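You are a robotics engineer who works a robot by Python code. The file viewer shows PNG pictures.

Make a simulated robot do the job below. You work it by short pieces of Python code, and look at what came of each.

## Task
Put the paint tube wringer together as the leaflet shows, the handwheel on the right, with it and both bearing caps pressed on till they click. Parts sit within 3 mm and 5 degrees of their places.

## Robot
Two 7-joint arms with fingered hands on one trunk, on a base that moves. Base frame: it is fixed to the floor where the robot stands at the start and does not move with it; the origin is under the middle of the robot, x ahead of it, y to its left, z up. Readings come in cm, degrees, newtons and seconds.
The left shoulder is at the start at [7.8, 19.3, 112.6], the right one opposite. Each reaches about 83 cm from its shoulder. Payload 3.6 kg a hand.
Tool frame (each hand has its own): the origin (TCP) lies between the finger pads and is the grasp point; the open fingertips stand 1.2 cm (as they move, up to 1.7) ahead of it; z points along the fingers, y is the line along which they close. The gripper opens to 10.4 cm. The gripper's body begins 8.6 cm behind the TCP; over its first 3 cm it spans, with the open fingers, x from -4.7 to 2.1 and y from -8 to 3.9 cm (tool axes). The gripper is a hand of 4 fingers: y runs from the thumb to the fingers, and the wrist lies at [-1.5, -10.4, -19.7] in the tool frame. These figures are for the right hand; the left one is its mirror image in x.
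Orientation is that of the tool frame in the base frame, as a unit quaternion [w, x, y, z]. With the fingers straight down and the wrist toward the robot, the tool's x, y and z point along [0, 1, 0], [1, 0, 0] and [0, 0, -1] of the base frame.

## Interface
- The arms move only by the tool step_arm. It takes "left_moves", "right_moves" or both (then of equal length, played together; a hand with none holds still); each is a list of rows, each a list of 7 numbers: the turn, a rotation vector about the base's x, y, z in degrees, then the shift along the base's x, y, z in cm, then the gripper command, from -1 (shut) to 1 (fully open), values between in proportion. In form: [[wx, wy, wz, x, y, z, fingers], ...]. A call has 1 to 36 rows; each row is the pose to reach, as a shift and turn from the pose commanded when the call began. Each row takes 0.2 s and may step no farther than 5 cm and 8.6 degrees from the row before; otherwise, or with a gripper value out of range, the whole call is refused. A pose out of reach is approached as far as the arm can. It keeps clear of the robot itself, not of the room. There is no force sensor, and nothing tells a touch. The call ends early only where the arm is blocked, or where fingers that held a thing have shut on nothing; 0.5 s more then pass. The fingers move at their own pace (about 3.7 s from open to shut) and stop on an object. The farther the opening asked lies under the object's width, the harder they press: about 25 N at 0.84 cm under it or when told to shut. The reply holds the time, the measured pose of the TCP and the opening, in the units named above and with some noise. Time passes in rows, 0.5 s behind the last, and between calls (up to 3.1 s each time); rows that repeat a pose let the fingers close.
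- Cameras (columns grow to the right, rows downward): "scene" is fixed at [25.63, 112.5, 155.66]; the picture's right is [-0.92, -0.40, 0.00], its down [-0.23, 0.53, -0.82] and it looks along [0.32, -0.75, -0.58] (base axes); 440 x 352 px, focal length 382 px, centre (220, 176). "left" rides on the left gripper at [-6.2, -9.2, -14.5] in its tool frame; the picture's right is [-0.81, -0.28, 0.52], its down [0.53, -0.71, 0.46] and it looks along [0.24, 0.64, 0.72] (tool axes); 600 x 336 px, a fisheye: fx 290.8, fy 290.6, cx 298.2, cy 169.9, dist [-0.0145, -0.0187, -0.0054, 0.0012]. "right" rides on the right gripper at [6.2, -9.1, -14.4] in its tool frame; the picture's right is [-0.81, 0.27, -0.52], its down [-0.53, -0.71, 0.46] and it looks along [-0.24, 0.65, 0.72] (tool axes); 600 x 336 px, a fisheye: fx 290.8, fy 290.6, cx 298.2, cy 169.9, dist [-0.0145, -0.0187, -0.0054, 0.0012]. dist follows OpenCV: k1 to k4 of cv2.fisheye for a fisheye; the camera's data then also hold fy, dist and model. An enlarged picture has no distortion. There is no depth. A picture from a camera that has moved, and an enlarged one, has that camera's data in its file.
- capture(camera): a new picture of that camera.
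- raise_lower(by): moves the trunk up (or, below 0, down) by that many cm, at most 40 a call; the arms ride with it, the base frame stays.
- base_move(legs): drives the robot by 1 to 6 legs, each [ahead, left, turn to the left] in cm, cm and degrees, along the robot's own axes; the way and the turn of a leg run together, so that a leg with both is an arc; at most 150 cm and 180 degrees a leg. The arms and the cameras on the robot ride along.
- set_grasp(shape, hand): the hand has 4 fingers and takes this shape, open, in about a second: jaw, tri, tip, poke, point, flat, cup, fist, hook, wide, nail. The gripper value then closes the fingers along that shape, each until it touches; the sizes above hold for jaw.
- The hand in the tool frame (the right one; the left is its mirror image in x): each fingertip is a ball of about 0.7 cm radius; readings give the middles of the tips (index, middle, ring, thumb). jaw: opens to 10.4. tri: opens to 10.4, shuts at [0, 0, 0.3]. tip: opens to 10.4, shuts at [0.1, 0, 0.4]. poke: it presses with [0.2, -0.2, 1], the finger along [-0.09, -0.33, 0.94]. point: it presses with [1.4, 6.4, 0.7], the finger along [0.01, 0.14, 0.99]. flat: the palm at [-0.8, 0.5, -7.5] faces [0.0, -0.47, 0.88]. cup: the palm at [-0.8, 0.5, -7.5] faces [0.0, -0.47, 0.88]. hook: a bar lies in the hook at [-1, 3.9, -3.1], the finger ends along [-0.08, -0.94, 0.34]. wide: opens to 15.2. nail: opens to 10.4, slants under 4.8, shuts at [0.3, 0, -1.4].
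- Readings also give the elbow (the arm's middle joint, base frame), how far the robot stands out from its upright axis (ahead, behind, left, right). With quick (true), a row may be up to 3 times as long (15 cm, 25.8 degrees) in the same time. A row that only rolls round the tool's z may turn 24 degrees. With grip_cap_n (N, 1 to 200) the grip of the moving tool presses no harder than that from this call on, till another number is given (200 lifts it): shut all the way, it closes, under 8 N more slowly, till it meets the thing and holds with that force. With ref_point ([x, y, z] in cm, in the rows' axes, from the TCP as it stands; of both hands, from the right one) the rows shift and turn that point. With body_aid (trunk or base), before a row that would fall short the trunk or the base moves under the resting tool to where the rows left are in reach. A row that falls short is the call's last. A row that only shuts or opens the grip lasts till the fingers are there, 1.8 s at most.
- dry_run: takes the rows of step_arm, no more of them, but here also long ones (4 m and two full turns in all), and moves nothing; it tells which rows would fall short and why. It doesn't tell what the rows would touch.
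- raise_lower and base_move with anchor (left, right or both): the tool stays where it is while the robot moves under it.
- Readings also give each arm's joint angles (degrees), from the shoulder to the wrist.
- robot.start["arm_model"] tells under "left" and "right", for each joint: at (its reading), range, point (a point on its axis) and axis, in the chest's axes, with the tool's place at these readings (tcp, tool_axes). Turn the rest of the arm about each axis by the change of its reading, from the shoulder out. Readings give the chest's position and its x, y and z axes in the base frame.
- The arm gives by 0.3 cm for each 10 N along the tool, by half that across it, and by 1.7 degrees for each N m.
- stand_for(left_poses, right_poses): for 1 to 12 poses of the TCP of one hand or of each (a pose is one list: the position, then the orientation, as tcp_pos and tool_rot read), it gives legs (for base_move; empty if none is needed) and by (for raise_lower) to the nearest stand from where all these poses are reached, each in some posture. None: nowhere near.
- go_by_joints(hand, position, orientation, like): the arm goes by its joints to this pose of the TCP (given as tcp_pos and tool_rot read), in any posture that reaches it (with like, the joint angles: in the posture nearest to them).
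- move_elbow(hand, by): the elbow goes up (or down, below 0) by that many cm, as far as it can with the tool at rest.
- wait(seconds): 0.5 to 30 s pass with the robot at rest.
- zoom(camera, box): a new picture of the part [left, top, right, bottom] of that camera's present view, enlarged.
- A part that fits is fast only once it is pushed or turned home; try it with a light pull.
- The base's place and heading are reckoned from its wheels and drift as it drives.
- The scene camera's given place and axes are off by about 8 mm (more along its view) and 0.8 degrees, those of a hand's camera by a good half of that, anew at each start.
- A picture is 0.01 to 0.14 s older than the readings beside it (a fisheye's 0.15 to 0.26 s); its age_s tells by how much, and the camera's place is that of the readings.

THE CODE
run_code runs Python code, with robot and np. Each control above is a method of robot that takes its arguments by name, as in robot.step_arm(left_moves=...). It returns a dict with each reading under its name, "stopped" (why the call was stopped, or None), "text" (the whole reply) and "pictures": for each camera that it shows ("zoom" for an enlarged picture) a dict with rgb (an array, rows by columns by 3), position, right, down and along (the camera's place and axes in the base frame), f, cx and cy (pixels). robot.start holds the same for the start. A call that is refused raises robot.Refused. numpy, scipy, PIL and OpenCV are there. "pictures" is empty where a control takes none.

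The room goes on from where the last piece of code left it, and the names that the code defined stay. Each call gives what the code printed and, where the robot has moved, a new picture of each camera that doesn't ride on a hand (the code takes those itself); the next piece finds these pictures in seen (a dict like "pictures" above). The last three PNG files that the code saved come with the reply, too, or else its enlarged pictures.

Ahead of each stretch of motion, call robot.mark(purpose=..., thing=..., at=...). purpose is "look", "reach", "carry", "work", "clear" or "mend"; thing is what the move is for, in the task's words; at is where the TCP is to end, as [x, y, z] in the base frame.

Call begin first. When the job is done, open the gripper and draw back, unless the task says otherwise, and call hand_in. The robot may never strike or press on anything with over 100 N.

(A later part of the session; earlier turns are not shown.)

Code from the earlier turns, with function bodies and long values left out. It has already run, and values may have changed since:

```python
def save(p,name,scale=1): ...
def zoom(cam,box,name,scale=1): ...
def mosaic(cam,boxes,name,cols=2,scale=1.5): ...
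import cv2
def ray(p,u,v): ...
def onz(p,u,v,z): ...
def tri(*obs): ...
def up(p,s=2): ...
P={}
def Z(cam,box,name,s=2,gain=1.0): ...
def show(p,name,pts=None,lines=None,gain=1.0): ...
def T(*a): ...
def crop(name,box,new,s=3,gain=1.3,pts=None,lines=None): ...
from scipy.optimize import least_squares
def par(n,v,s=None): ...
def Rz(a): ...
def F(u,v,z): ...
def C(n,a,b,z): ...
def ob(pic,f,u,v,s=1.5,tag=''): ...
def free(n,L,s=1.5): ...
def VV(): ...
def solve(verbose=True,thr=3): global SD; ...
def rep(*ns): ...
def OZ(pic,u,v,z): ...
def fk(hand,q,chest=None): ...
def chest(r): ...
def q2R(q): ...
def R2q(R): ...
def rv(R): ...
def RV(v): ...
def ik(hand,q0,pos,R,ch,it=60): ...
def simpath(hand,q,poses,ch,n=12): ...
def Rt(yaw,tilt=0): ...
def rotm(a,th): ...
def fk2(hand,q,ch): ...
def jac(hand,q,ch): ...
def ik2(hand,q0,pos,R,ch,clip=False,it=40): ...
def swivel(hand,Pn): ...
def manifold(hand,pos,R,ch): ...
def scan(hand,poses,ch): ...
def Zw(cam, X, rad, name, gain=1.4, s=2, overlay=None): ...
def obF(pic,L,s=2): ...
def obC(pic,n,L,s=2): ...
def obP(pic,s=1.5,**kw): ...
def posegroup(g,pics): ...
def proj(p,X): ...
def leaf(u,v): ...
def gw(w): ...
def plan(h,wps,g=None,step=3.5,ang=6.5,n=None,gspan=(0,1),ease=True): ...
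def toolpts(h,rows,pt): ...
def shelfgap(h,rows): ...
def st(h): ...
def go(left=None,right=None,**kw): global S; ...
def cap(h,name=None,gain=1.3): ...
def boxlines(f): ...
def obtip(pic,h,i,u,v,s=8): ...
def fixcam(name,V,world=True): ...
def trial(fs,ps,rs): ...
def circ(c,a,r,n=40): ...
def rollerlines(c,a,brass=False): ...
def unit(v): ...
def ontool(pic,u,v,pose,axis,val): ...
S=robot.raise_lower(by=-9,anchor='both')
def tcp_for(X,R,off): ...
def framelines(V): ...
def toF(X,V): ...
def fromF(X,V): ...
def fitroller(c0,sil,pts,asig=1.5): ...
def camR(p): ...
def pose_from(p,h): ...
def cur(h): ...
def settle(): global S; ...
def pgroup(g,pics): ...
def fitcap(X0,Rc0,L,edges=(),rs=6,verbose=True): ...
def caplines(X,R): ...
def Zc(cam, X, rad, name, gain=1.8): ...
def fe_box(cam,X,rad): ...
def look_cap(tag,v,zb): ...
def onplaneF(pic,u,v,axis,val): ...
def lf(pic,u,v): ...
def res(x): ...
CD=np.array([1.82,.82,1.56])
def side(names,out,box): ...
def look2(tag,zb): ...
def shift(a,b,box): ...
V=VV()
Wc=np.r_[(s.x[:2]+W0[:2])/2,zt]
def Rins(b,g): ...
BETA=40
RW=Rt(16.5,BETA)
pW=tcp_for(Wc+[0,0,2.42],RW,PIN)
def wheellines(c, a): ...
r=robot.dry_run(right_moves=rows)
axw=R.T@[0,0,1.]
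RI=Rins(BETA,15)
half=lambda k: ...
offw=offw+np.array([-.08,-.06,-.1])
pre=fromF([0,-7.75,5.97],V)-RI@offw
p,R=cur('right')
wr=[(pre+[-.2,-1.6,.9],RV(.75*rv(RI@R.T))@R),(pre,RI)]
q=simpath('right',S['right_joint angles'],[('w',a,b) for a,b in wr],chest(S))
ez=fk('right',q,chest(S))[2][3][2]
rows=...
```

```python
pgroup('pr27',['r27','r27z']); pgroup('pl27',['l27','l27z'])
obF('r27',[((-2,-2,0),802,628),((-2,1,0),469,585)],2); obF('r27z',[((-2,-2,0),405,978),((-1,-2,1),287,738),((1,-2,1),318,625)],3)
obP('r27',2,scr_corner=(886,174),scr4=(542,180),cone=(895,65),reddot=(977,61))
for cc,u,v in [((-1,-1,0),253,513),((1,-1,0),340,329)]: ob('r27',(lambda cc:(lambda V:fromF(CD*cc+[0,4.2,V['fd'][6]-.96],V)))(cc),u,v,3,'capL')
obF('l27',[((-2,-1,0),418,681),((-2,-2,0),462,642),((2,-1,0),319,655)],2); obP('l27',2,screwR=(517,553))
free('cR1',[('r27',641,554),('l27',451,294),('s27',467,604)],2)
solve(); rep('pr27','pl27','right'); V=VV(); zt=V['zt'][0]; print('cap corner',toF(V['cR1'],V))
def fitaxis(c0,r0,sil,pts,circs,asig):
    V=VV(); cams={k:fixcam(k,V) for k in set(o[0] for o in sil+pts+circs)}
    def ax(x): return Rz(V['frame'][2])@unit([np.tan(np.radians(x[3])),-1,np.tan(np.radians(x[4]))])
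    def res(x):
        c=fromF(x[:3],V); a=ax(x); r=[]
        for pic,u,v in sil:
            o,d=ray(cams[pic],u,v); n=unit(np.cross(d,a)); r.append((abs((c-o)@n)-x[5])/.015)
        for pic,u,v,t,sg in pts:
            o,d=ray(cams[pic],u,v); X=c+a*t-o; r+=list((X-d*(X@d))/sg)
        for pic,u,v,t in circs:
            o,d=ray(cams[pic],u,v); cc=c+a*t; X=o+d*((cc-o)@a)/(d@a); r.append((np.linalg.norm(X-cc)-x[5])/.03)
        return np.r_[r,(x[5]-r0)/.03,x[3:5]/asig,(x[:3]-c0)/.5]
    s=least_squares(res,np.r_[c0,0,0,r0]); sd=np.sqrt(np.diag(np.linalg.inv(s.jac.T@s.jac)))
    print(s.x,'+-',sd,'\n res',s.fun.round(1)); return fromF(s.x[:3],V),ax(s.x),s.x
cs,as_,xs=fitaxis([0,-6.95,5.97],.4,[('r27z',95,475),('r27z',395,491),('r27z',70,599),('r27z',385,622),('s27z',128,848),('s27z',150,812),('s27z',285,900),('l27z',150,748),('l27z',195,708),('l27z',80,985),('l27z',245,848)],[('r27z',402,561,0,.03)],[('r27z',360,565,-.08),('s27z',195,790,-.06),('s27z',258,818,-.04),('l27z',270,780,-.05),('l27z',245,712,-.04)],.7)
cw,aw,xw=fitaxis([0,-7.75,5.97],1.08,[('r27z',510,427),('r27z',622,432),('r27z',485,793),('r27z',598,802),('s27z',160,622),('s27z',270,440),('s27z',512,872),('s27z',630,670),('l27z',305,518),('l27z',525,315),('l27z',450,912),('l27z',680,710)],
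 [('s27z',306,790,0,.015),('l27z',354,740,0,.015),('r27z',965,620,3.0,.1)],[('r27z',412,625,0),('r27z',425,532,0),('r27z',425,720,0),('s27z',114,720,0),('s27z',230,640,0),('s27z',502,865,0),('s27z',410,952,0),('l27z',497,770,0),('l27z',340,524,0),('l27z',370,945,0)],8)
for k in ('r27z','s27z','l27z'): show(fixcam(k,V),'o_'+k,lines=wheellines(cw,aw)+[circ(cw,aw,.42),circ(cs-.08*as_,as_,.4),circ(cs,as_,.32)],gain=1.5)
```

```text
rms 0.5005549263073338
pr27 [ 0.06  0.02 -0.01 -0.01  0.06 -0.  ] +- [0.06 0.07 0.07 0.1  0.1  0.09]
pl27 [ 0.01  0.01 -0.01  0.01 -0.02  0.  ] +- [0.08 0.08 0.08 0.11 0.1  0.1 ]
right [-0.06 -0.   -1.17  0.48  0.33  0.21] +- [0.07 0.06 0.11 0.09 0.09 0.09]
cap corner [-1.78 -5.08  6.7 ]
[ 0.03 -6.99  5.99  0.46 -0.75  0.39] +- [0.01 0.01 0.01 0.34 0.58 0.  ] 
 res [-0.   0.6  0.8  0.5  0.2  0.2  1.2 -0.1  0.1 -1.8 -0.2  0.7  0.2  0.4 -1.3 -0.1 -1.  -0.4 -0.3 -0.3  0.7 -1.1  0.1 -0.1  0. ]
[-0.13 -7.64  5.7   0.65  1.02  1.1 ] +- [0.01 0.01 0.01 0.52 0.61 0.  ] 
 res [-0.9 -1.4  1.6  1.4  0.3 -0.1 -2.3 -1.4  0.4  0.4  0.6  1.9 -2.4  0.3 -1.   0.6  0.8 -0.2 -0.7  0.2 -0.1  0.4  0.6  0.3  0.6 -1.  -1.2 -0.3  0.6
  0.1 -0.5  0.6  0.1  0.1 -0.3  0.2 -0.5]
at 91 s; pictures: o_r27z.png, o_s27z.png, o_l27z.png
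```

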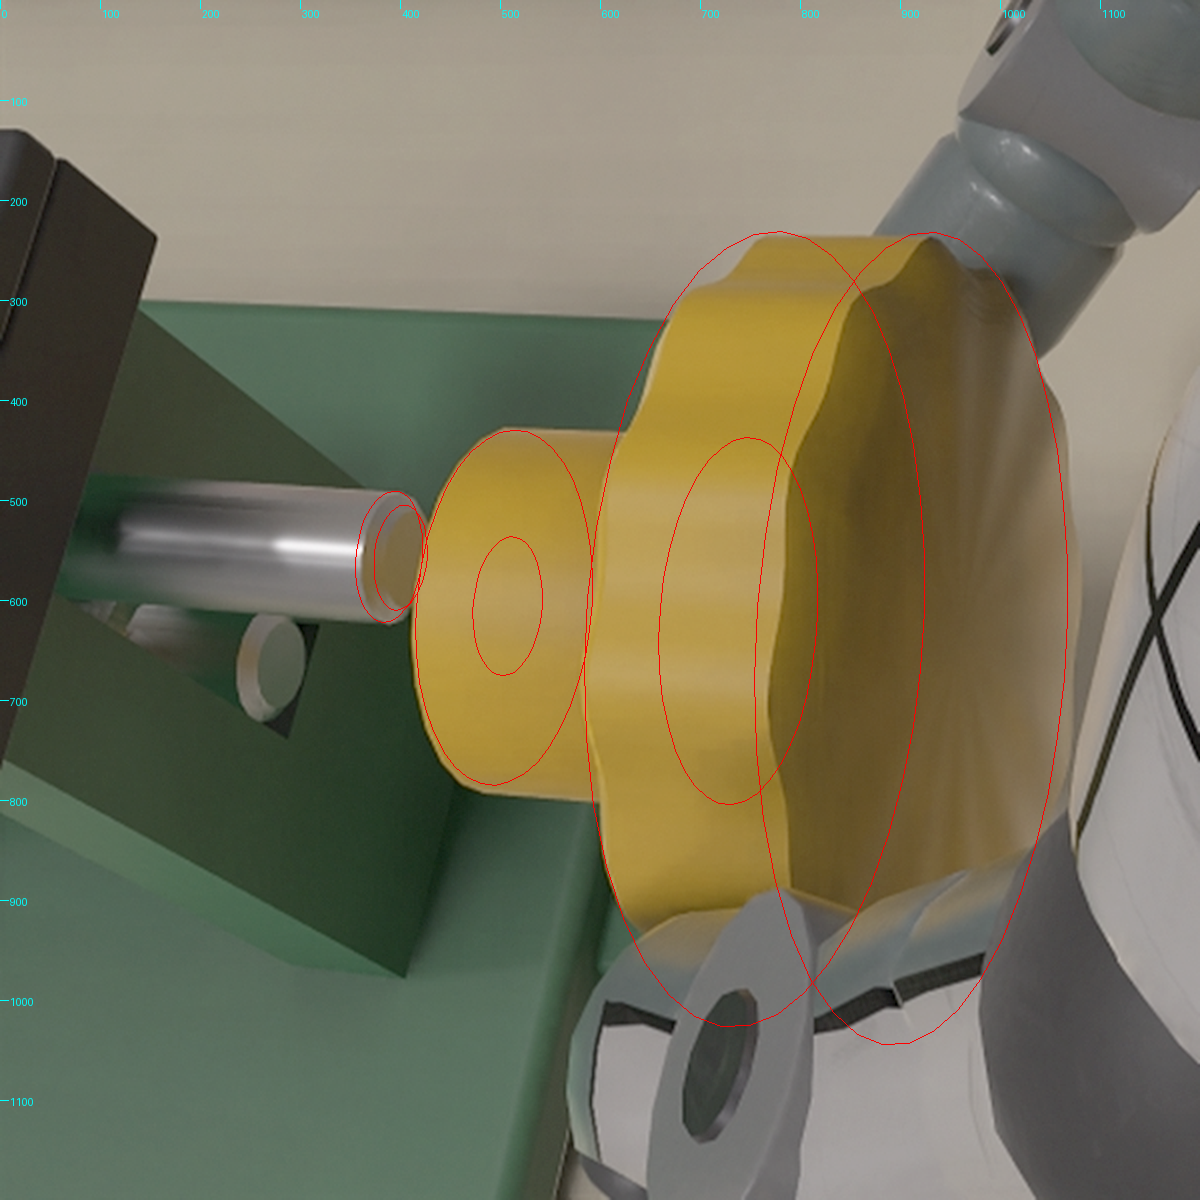

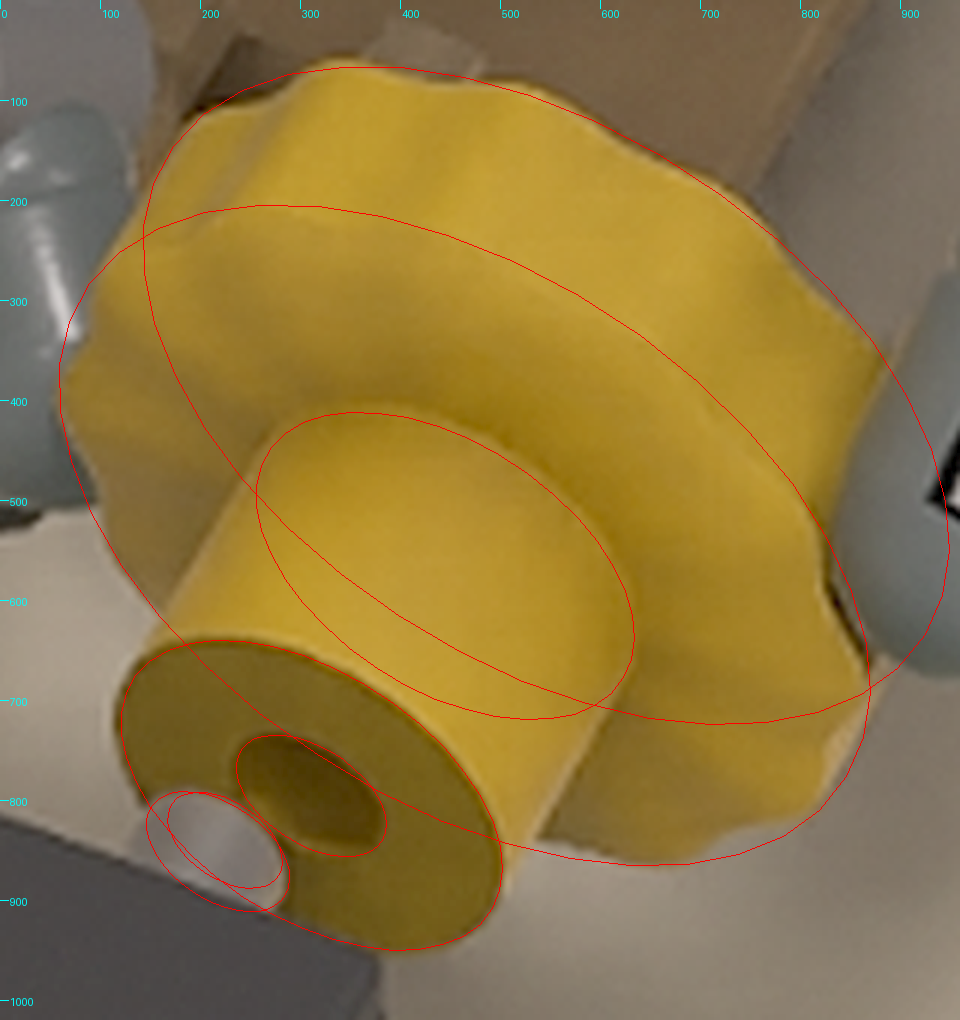

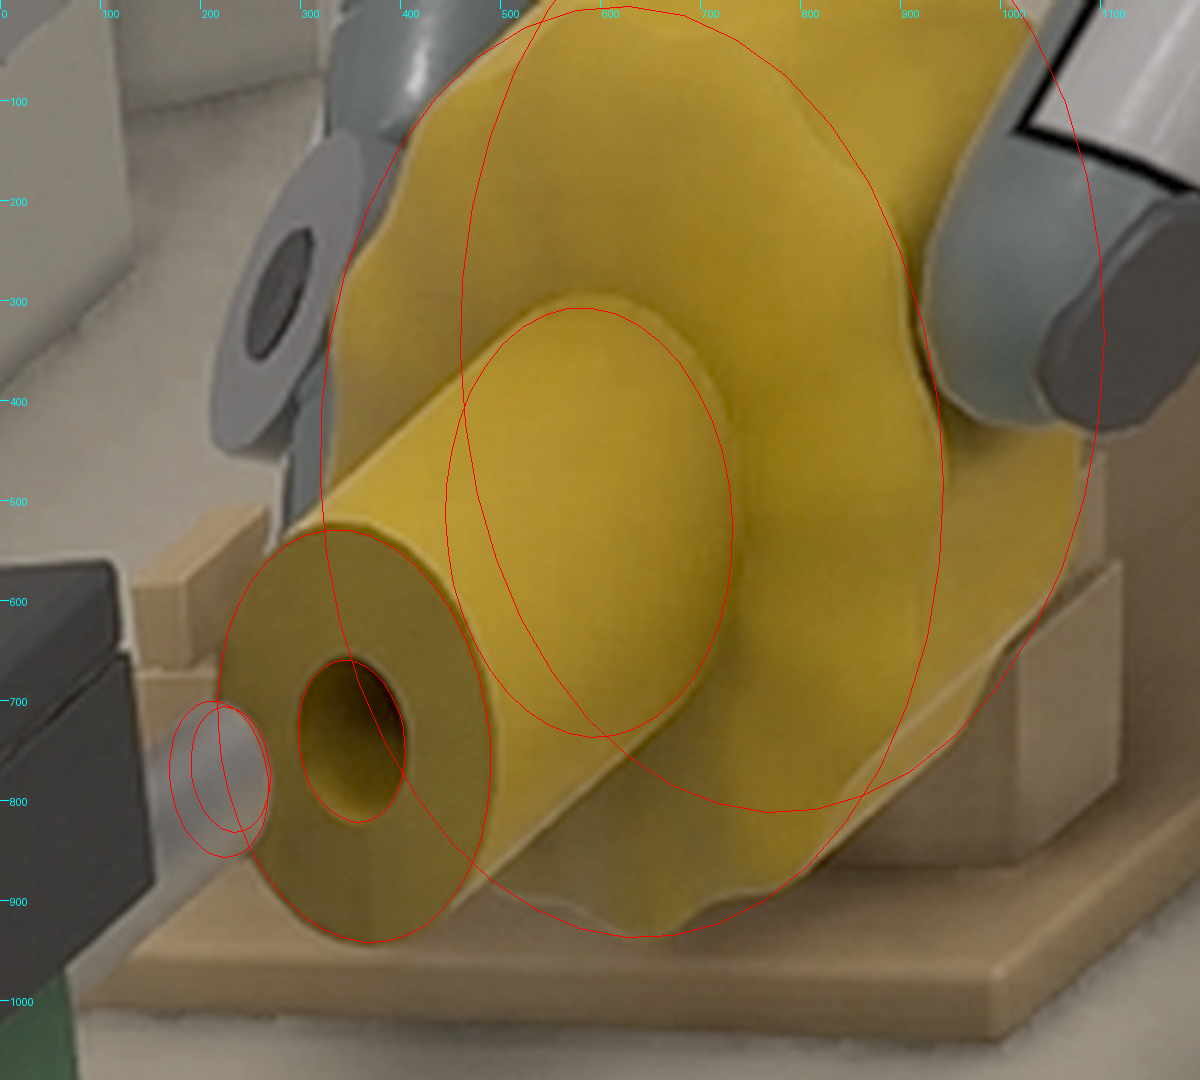

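```python
p,R=cur('right'); RF=Rz(V['frame'][2])
rows=[[.9*k,0,0]+list(RF@[.16*k,dv,.29*k])+[-1] for k,dv in ((.7,.15),(1,.35),(1,.5))]
go(right=rows,ref_point=(cw-p).tolist()); settle(); st('right')
def tm(a,b,box,m=60):
    A=P[a]['rgb'].astype(np.float32);B=np.pad(P[b]['rgb'].astype(np.float32),((m,m),(m,m),(0,0)),mode='edge')
    l,t,r,bt=box; M=cv2.matchTemplate(B[t:bt+2*m,l:r+2*m],A[t:bt,l:r],cv2.TM_CCOEFF_NORMED); _,v,_,(x,y)=cv2.minMaxLoc(M)
    f=lambda a,b,c:(a-c)/(2*(a-2*b+c))
    return np.array([x-m+f(*M[y,x-1:x+2]),y-m+f(*M[y-1:y+2,x])]),round(v,2)
def lookw(tag):
    Z('right',[225,178,325,268],'r'+tag+'z',gain=1.5); Zw('scene',fromF([0,-8,6],V),5.5,'s'+tag,gain=1.6); Z('left',[360,0,500,12],'l'+tag,gain=1.7)
    P['l'+tag].update({k:P['l27'][k] for k in ('position','right','down','along','pose')})
    d,v=tm('l27','l'+tag,(300,520,620,700),20); P['l'+tag]['cx']+=d[0]; P['l'+tag]['cy']+=d[1]; print('left shift',d,v)
    import os; os.remove('s'+tag+'.png'); os.remove('l'+tag+'.png')
    crop('s'+tag,[300,260,660,620],'s'+tag+'z',s=3,gain=1.5); crop('l'+tag,[380,20,780,380],'l'+tag+'z',s=3,gain=1.6)
lookw('28')
```

```text
{"right joints allow a turn about the tool's z of": [280.0, -180.0]}
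right tcp [50.47 55.36 84.31] rot vs down [50.87 13.29 -7.76] w 3.82 q [105.6, 25.3, -81.5, 120.5, -140.5, 61.0, -55.5] elbow [41.52, 10.47, 94.48] 
   tips [[-0.01, 2.66, 0.4], [-0.84, -0.26, -5.91], [-2.51, -0.39, -6.62], [-0.16, -2.81, 0.38]] chest [11.9, 40.54, 105.24] t 91.7
right tcp [50.47 55.36 84.29] rot vs down [50.86 13.3  -7.77] w 3.82 q [105.5, 25.3, -81.5, 120.5, -140.5, 61.0, -55.5] elbow [41.52, 10.47, 94.48] 
   tips [[-0.01, 2.66, 0.4], [-0.84, -0.26, -5.91], [-2.51, -0.39, -6.62], [-0.16, -2.81, 0.38]] chest [11.91, 40.53, 105.24] t 92.2
left shift [-0.05  0.09] 0.99
at 92 s; pictures: scene, r28z.png, s28z.png, l28z.png
```

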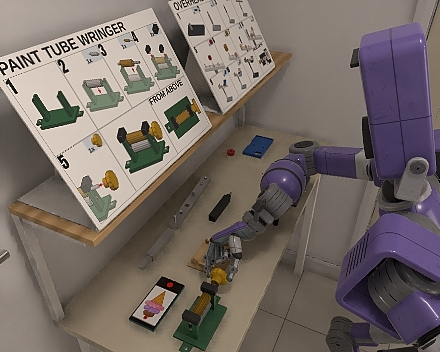

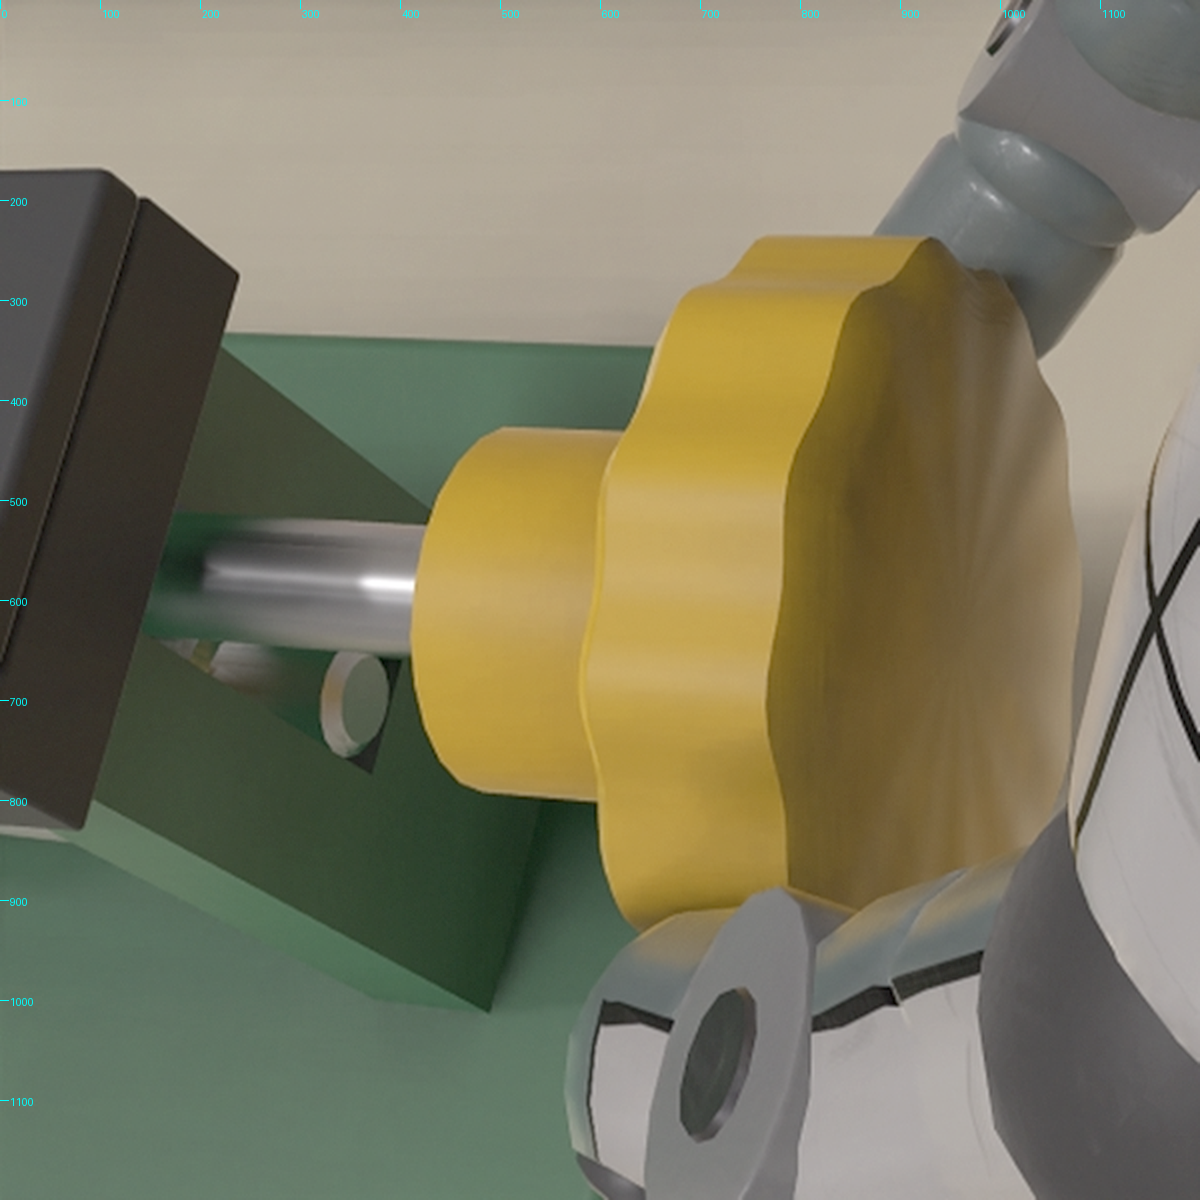

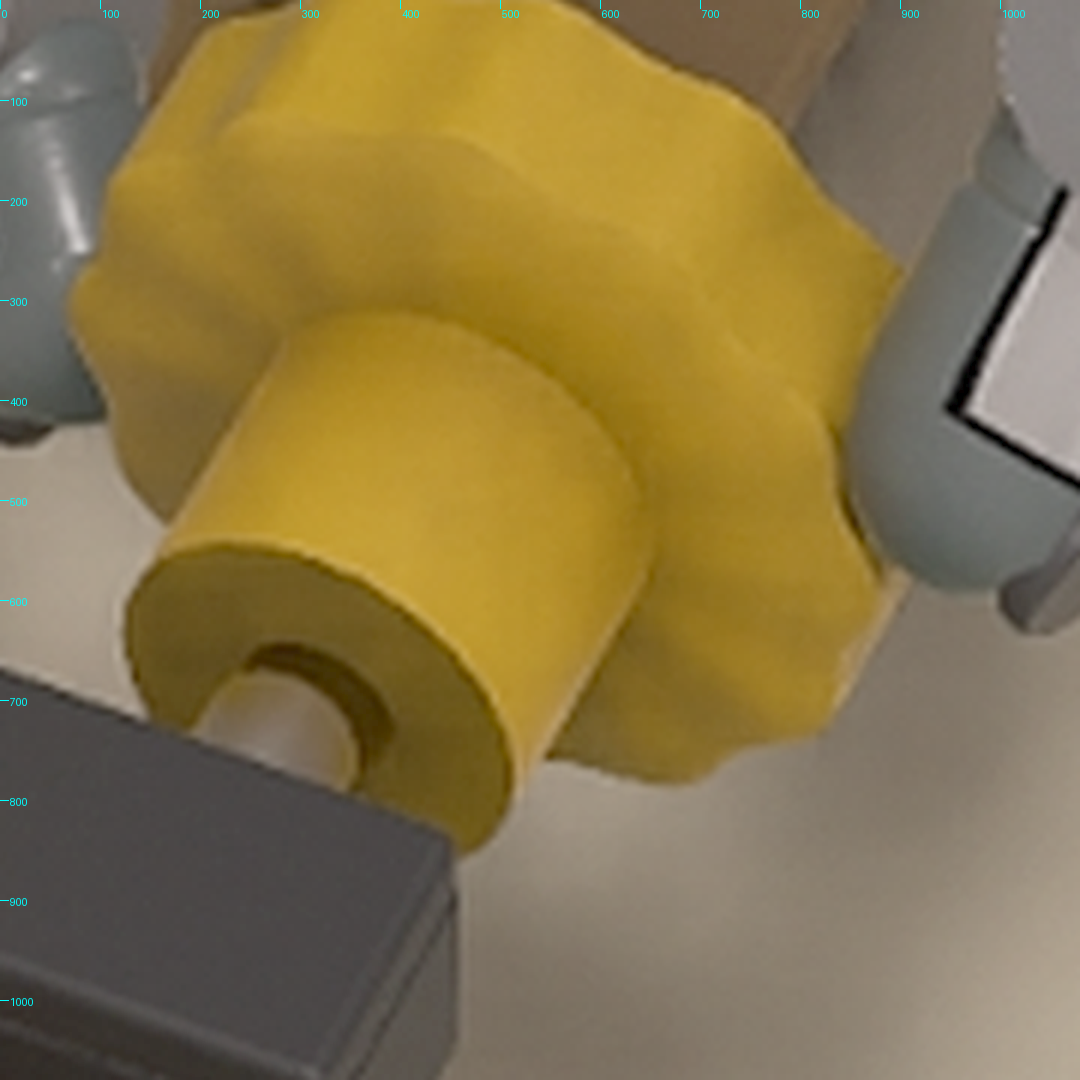

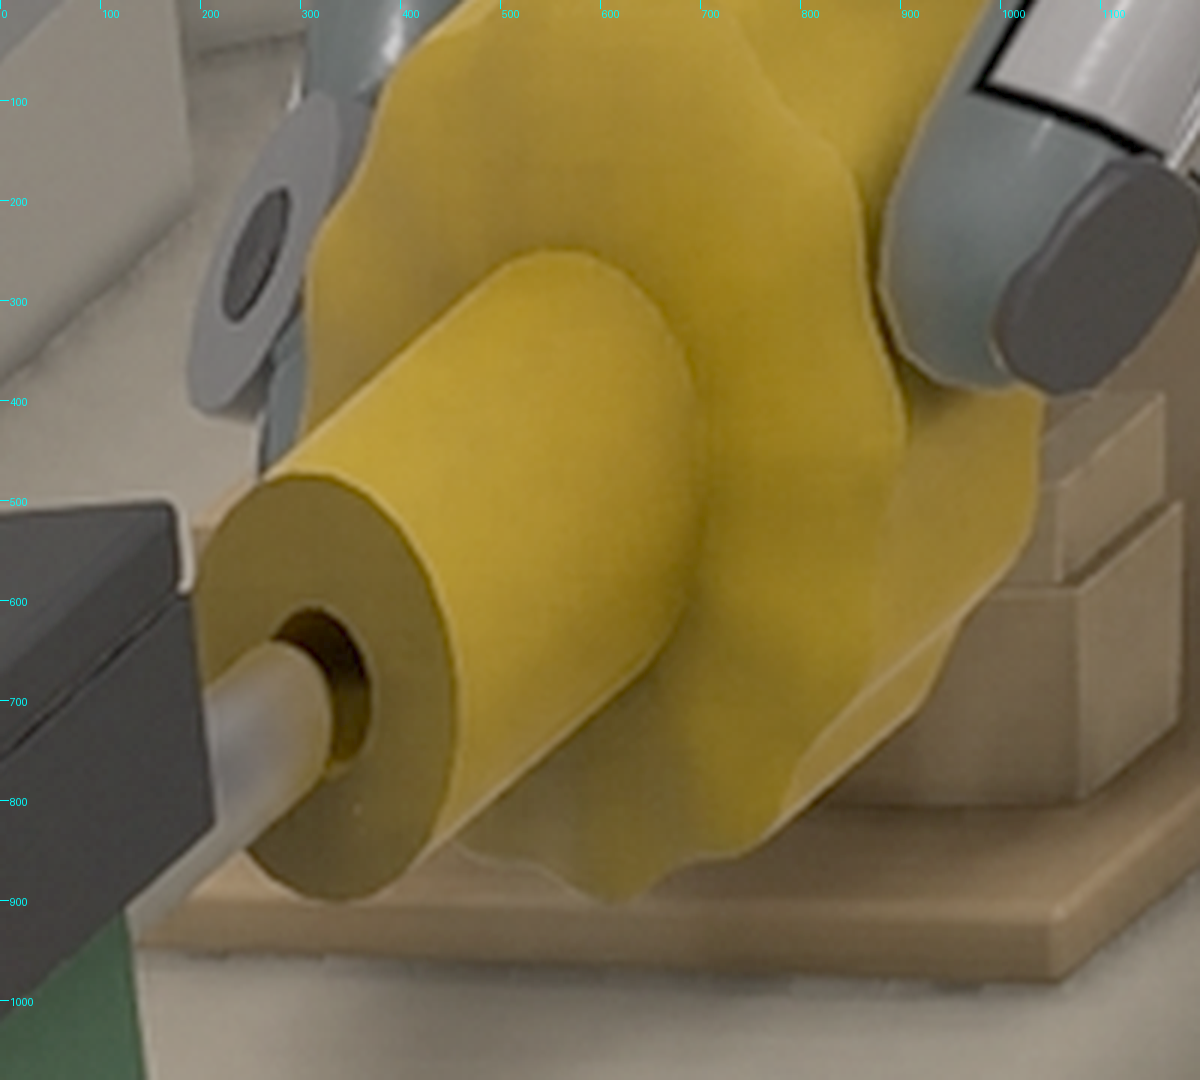

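```python
ds,v1=tm('s27','s28',(440,400,530,470),40); dl,v2=tm('l27','l28',(535,150,600,300),50); dr,v3=tm('r27z','r28z',(130,465,320,625),110)
print(ds,v1,dl,v2,dr,v3)
cs_,cl_,cr_=fixcam('s27',V),fixcam('l27',V),fixcam('r27z',V); Xs=cs-1.0*as_
def res(d):
    D=RF@d; Xr=cw+RV([-.9,0,0])@(Xs-D-cw)
    return np.r_[(proj(cs_,cw+D)-proj(cs_,cw))[0]-ds,(proj(cl_,cw+D)-proj(cl_,cw))[0]-dl,((proj(cr_,Xr)-proj(cr_,Xs))[0]-dr)*[.15,.5]]
s=least_squares(res,[.16,.5,.29]); print('moved',s.x,s.fun); e=xs[:3]-(xw[:3]+s.x); print('remaining',e)
assert abs(e[0])<.15 and abs(e[2])<.15
rows=[[0,0,0]+list(RF@[e[0],dv,e[2]])+[-1] for dv in (.05,.15,.3,.5,.75,1.0)]
go(right=rows); settle(); st('right'); lookw('29')
```

```text
[-35.99   8.99] 0.99 [-31.72   5.24] 0.99 [83.17 37.45] 0.99
moved [0.2  0.51 0.22] [ 9.25  0.77 -2.61  2.16 -0.7   5.96]
remaining [-0.04  0.15  0.07]
{"right joints allow a turn about the tool's z of": [280.0, -180.0]}
right tcp [50.57 56.27 84.39] rot vs down [50.81 13.35 -7.81] w 3.82 q [105.6, 23.4, -81.6, 119.2, -140.8, 61.6, -55.2] elbow [41.99, 11.83, 94.16] 
   tips [[-0.01, 2.66, 0.4], [-0.84, -0.26, -5.91], [-2.51, -0.39, -6.62], [-0.16, -2.81, 0.38]] chest [11.91, 40.54, 105.24] t 93.8
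right tcp [50.55 56.27 84.4 ] rot vs down [50.82 13.43 -7.71] w 3.82 q [105.6, 23.4, -81.6, 119.2, -140.8, 61.6, -55.2] elbow [41.99, 11.83, 94.16] 
   tips [[-0.01, 2.66, 0.4], [-0.84, -0.26, -5.91], [-2.51, -0.39, -6.62], [-0.16, -2.81, 0.38]] chest [11.91, 40.53, 105.24] t 94.3
left shift [-0.1  -0.09] 0.97
at 94 s; pictures: scene, r29z.png, s29z.png, l29z.png
```

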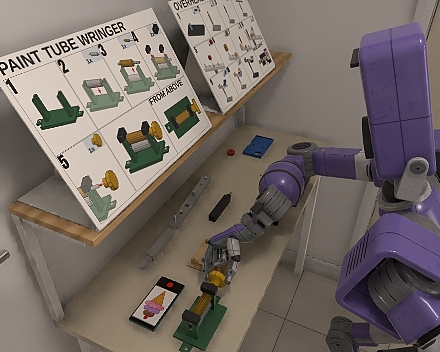

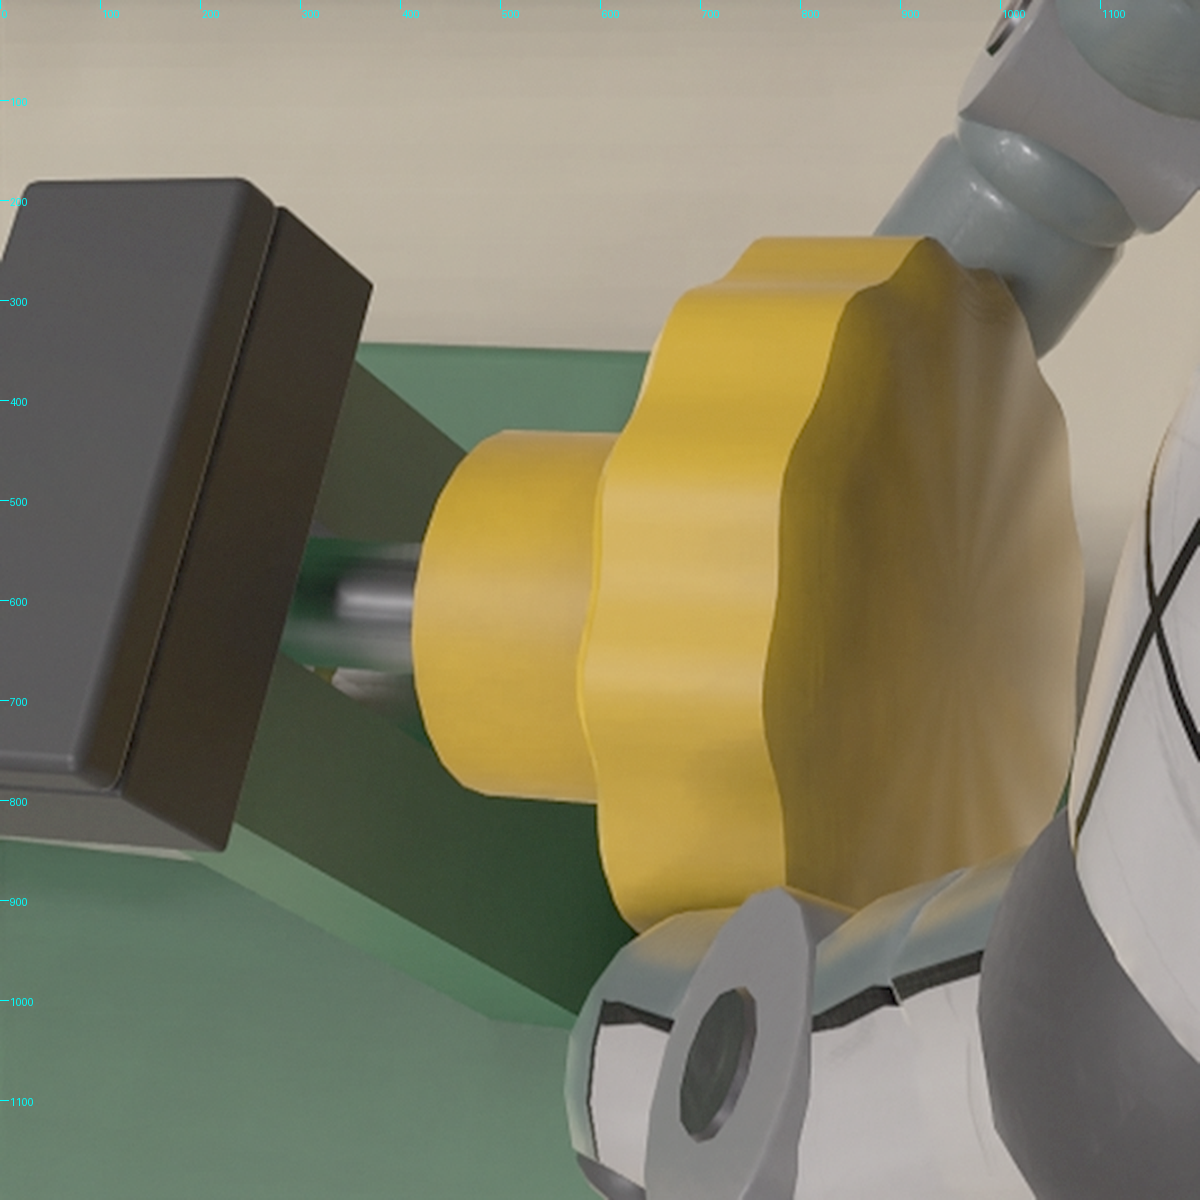

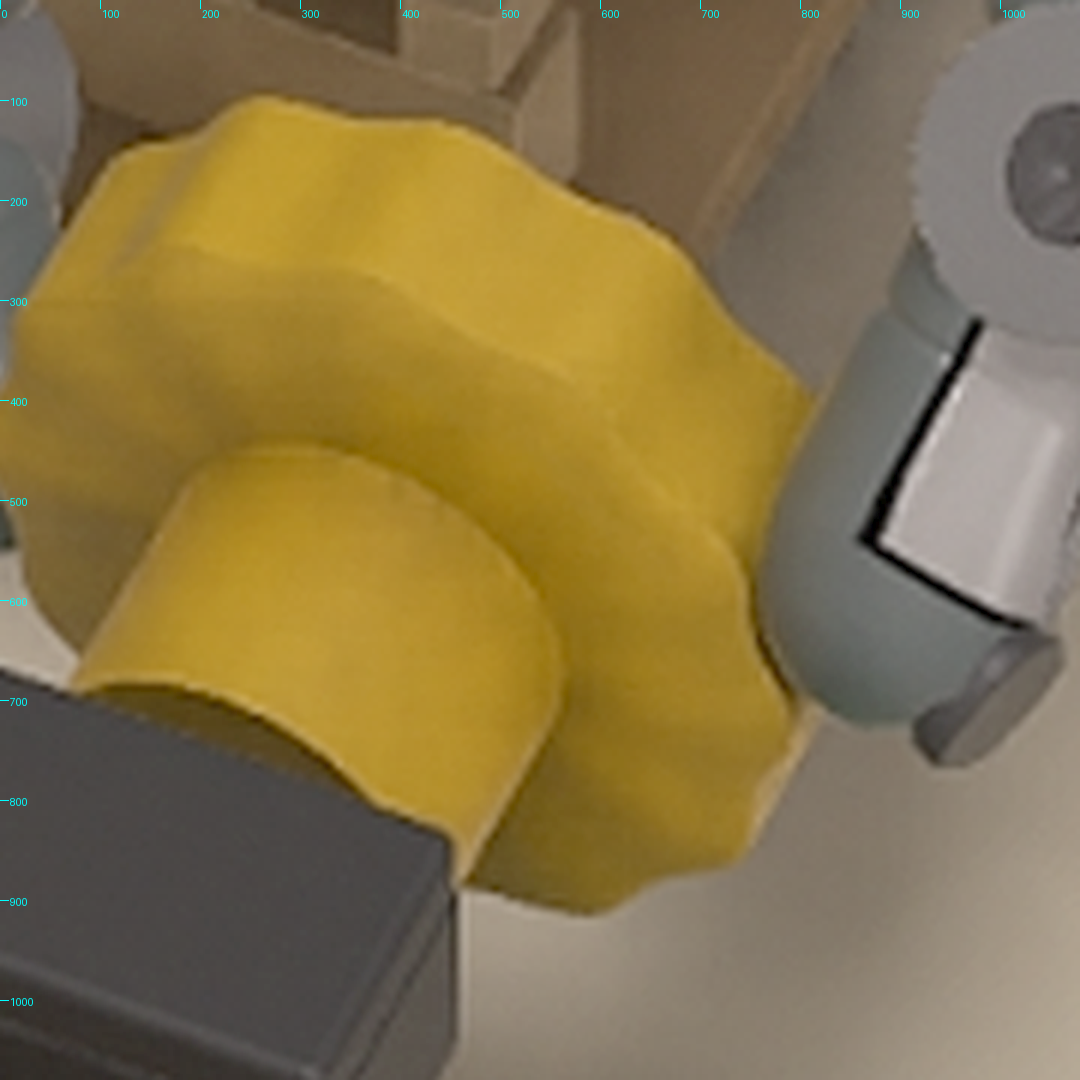

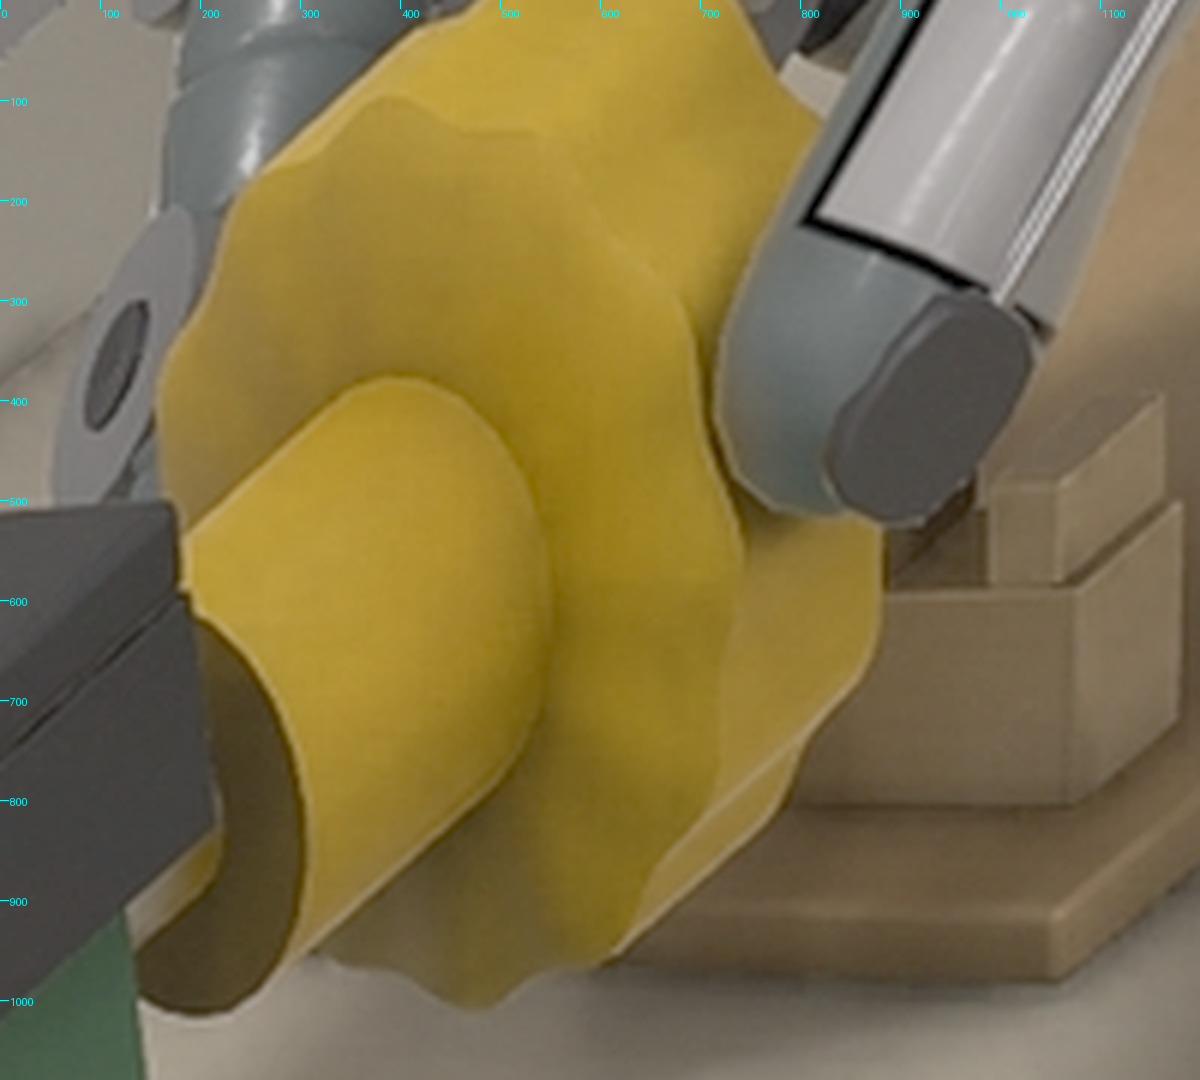

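```python
p0_,R=cur('right')
robot.mark(purpose='work',thing='handwheel: press on till it clicks',at=(p0_+[0,1.2,0]).tolist())
rows=[[0,0,0]+list(RF@[0,dv,dz])+[-1] for dv,dz in ((.25,-.02),(.55,-.03),(.85,-.03),(1.1,-.06),(1.35,-.1),(1.6,-.14),(1.85,-.18))]
go(right=rows,grip_cap_n=200); settle(); st('right'); print('moved',RF.T@(cur('right')[0]-p0_))
def lookw2(tag,vh=-5.3):
    Z('right',[205,178,315,278],'r'+tag,gain=1.5); Z('scene',[180,258,240,322],'s'+tag,gain=1.6); Z('left',[345,0,495,12],'l'+tag,gain=1.7)
    P['l'+tag].update({k:P['l27'][k] for k in ('position','right','down','along','pose')})
    for k in 'sl': show(fixcam(k+tag,V),k+tag,lines=wheellines(fromF([0,vh,5.99],V),-RF[:,1])[2:3]+framelines(V)[5:],gain=1.6)
lookw2('30')
```

```text
{"right joints allow a turn about the tool's z of": [280.0, -180.0]}
right tcp [50.38 58.18 84.26] rot vs down [50.78 13.49 -7.48] w 3.46 q [105.5, 20.0, -81.8, 117.1, -141.7, 62.3, -54.6] elbow [42.26, 13.66, 93.89] 
   tips [[1.03, 1.38, 0.11], [-0.84, -0.26, -5.91], [-2.51, -0.39, -6.62], [-0.91, -2.42, 0.24]] chest [11.9, 40.59, 105.36] t 96.2
right tcp [50.35 58.35 84.42] rot vs down [51.04 13.55 -7.02] w 3.01 q [105.7, 19.9, -81.7, 116.9, -141.5, 61.9, -55.0] elbow [42.23, 13.4, 94.08] 
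   tips [[0.56, 1.5, 0.19], [-0.84, -0.26, -5.91], [-2.51, -0.39, -6.62], [-1.09, -2.36, 0.08]] chest [11.9, 40.57, 105.36] t 96.8
moved [-0.26  2.07  0.02]
at 97 s; pictures: scene, r30.png, s30.png, l30.png
```

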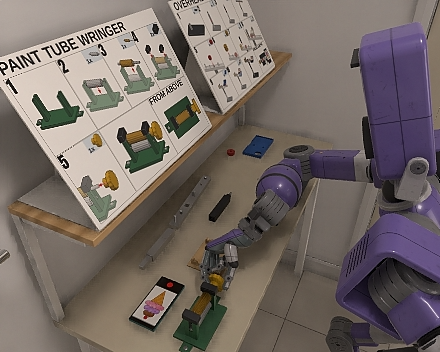

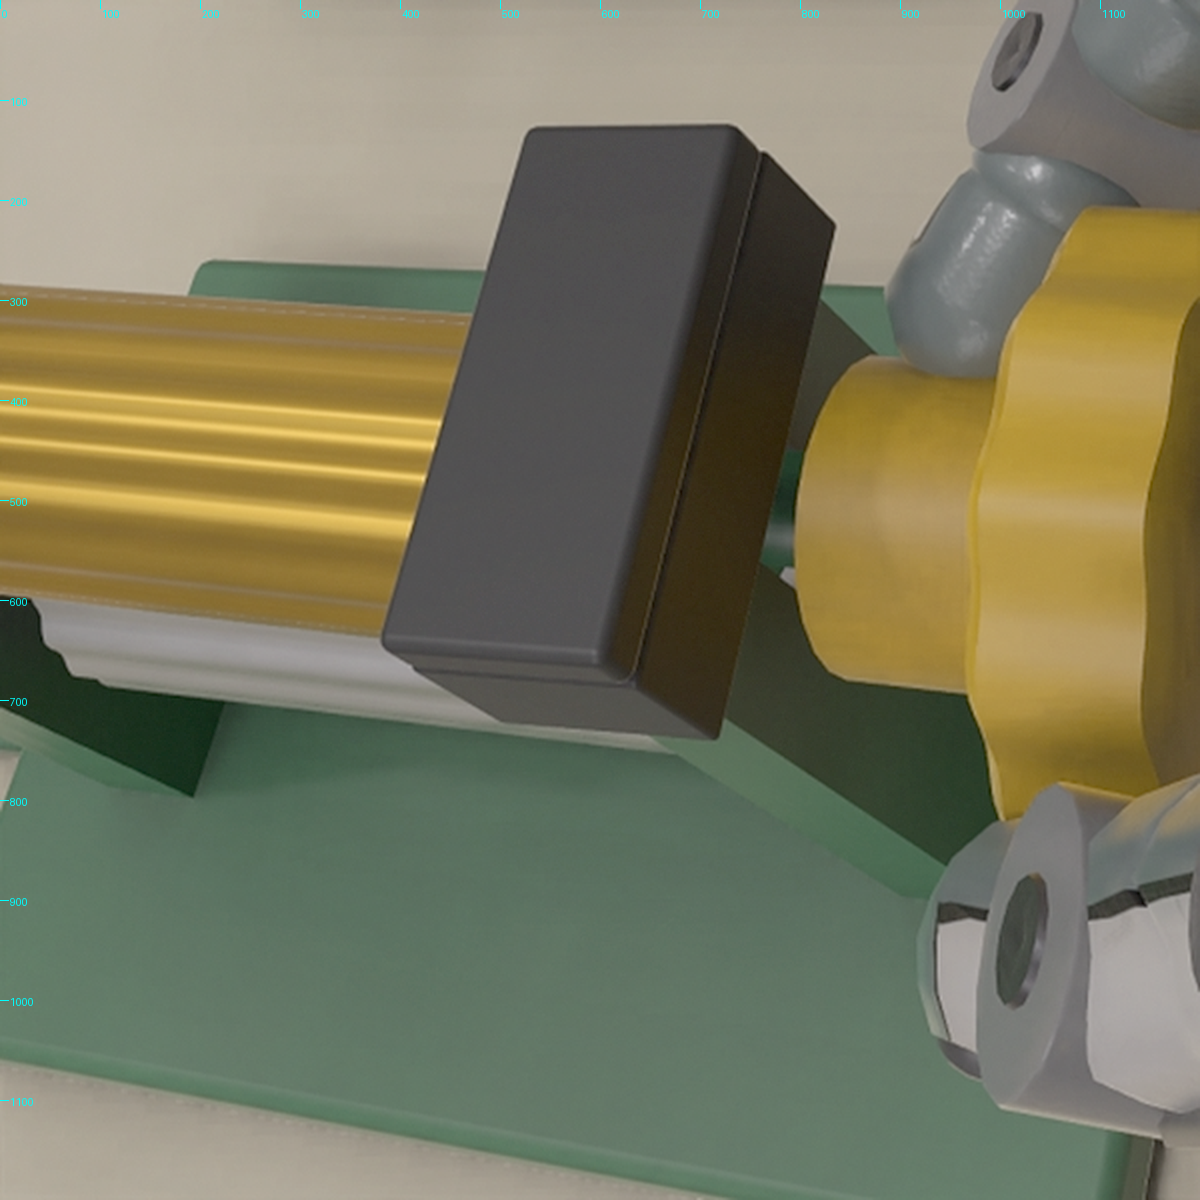

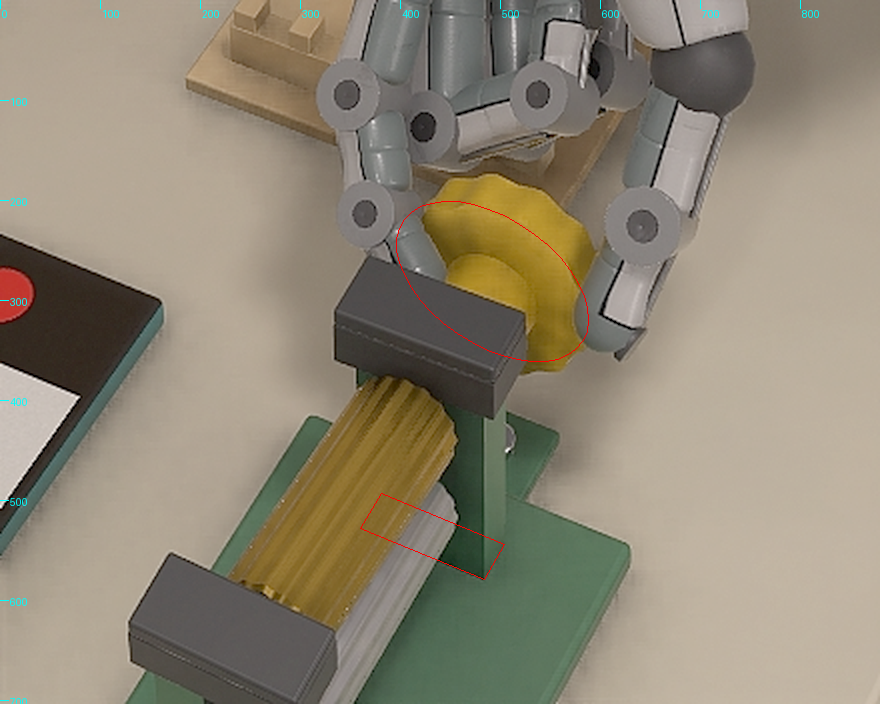

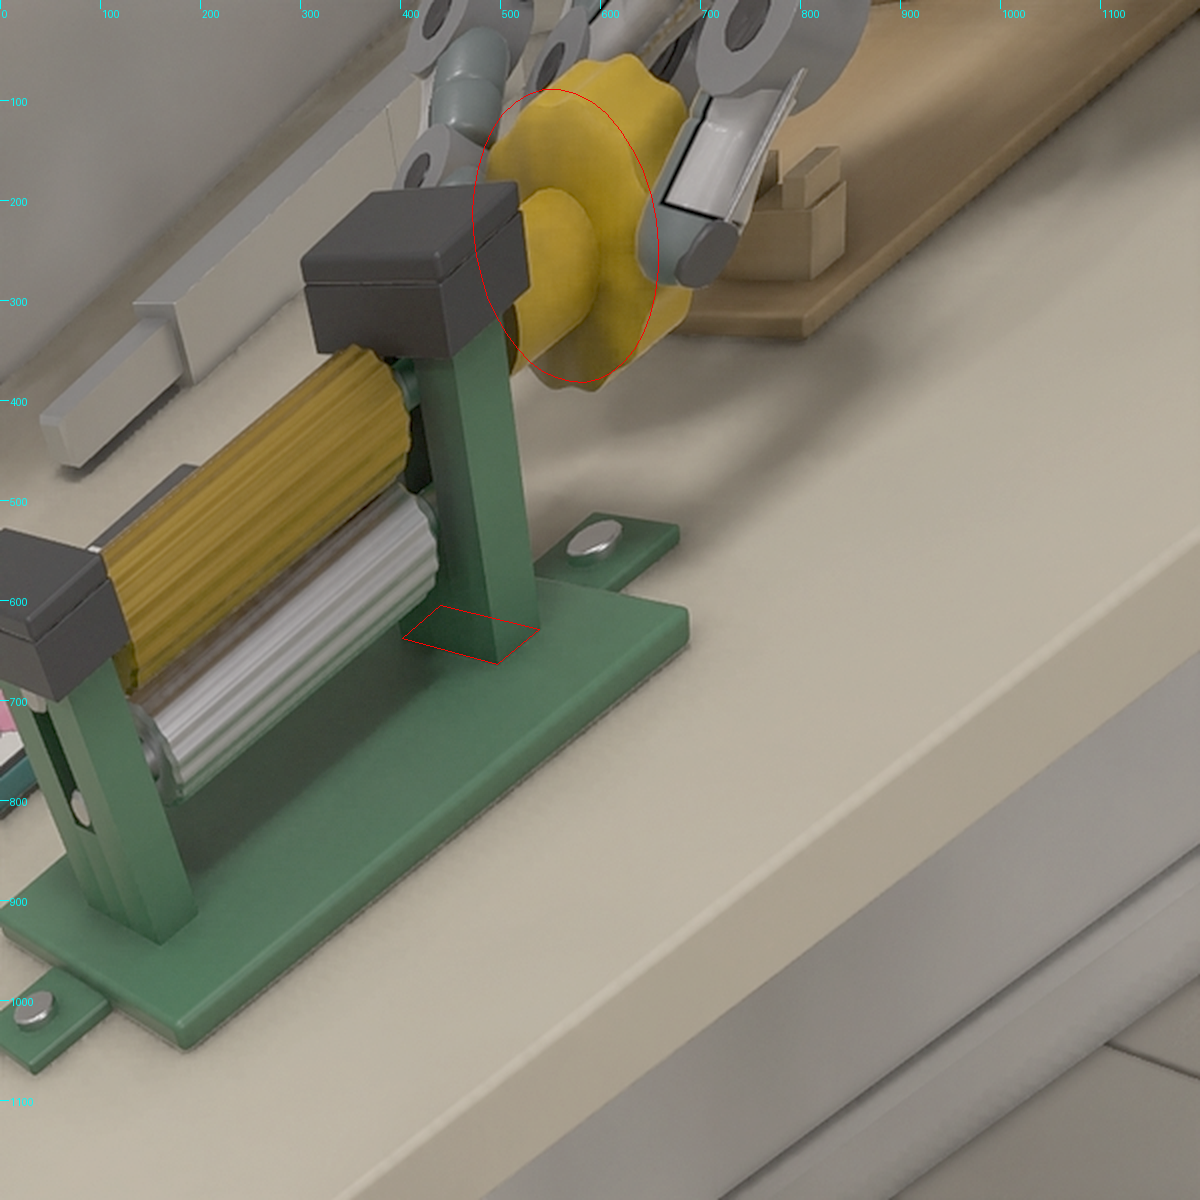

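```python
p,R=cur('right')
robot.mark(purpose='mend',thing='handwheel: fingers slid off the rim, open and grip anew',at=(p+[0,-1.4,0]).tolist())
g=gw(5.7)
go(right=[[0]*6+[g]]+[[0,0,0]+list(RF@[0,-dv,dz])+[g] for dv,dz in ((.5,.06),(1.0,.12),(1.3,.15))]); settle(); st('right')
lookw2('31',-5.4); Z('right',[190,165,330,305],'r31',gain=1.5);
```

```text
{"right joints allow a turn about the tool's z of": [280.0, -180.0]}
right tcp [50.48 57.01 84.27] rot vs down [50.85 13.46 -7.8 ] w 5.72 q [105.4, 22.3, -81.5, 118.5, -141.2, 61.9, -55.1] elbow [41.58, 12.36, 94.02] 
   tips [[0.01, 3.51, 0.37], [-0.82, -0.35, -4.72], [-2.5, -0.68, -5.53], [0.01, -3.56, 0.35]] chest [11.95, 40.55, 105.35] t 99.2
right tcp [50.49 57.   84.28] rot vs down [50.84 13.44 -7.79] w 5.72 q [105.4, 22.3, -81.5, 118.5, -141.2, 61.9, -55.1] elbow [41.79, 12.14, 94.03] 
   tips [[0.01, 3.51, 0.37], [-0.82, -0.35, -4.72], [-2.5, -0.68, -5.53], [0.01, -3.56, 0.35]] chest [11.95, 40.55, 105.35] t 99.8
at 100 s; pictures: scene, s31.png, l31.png, r31.png
```

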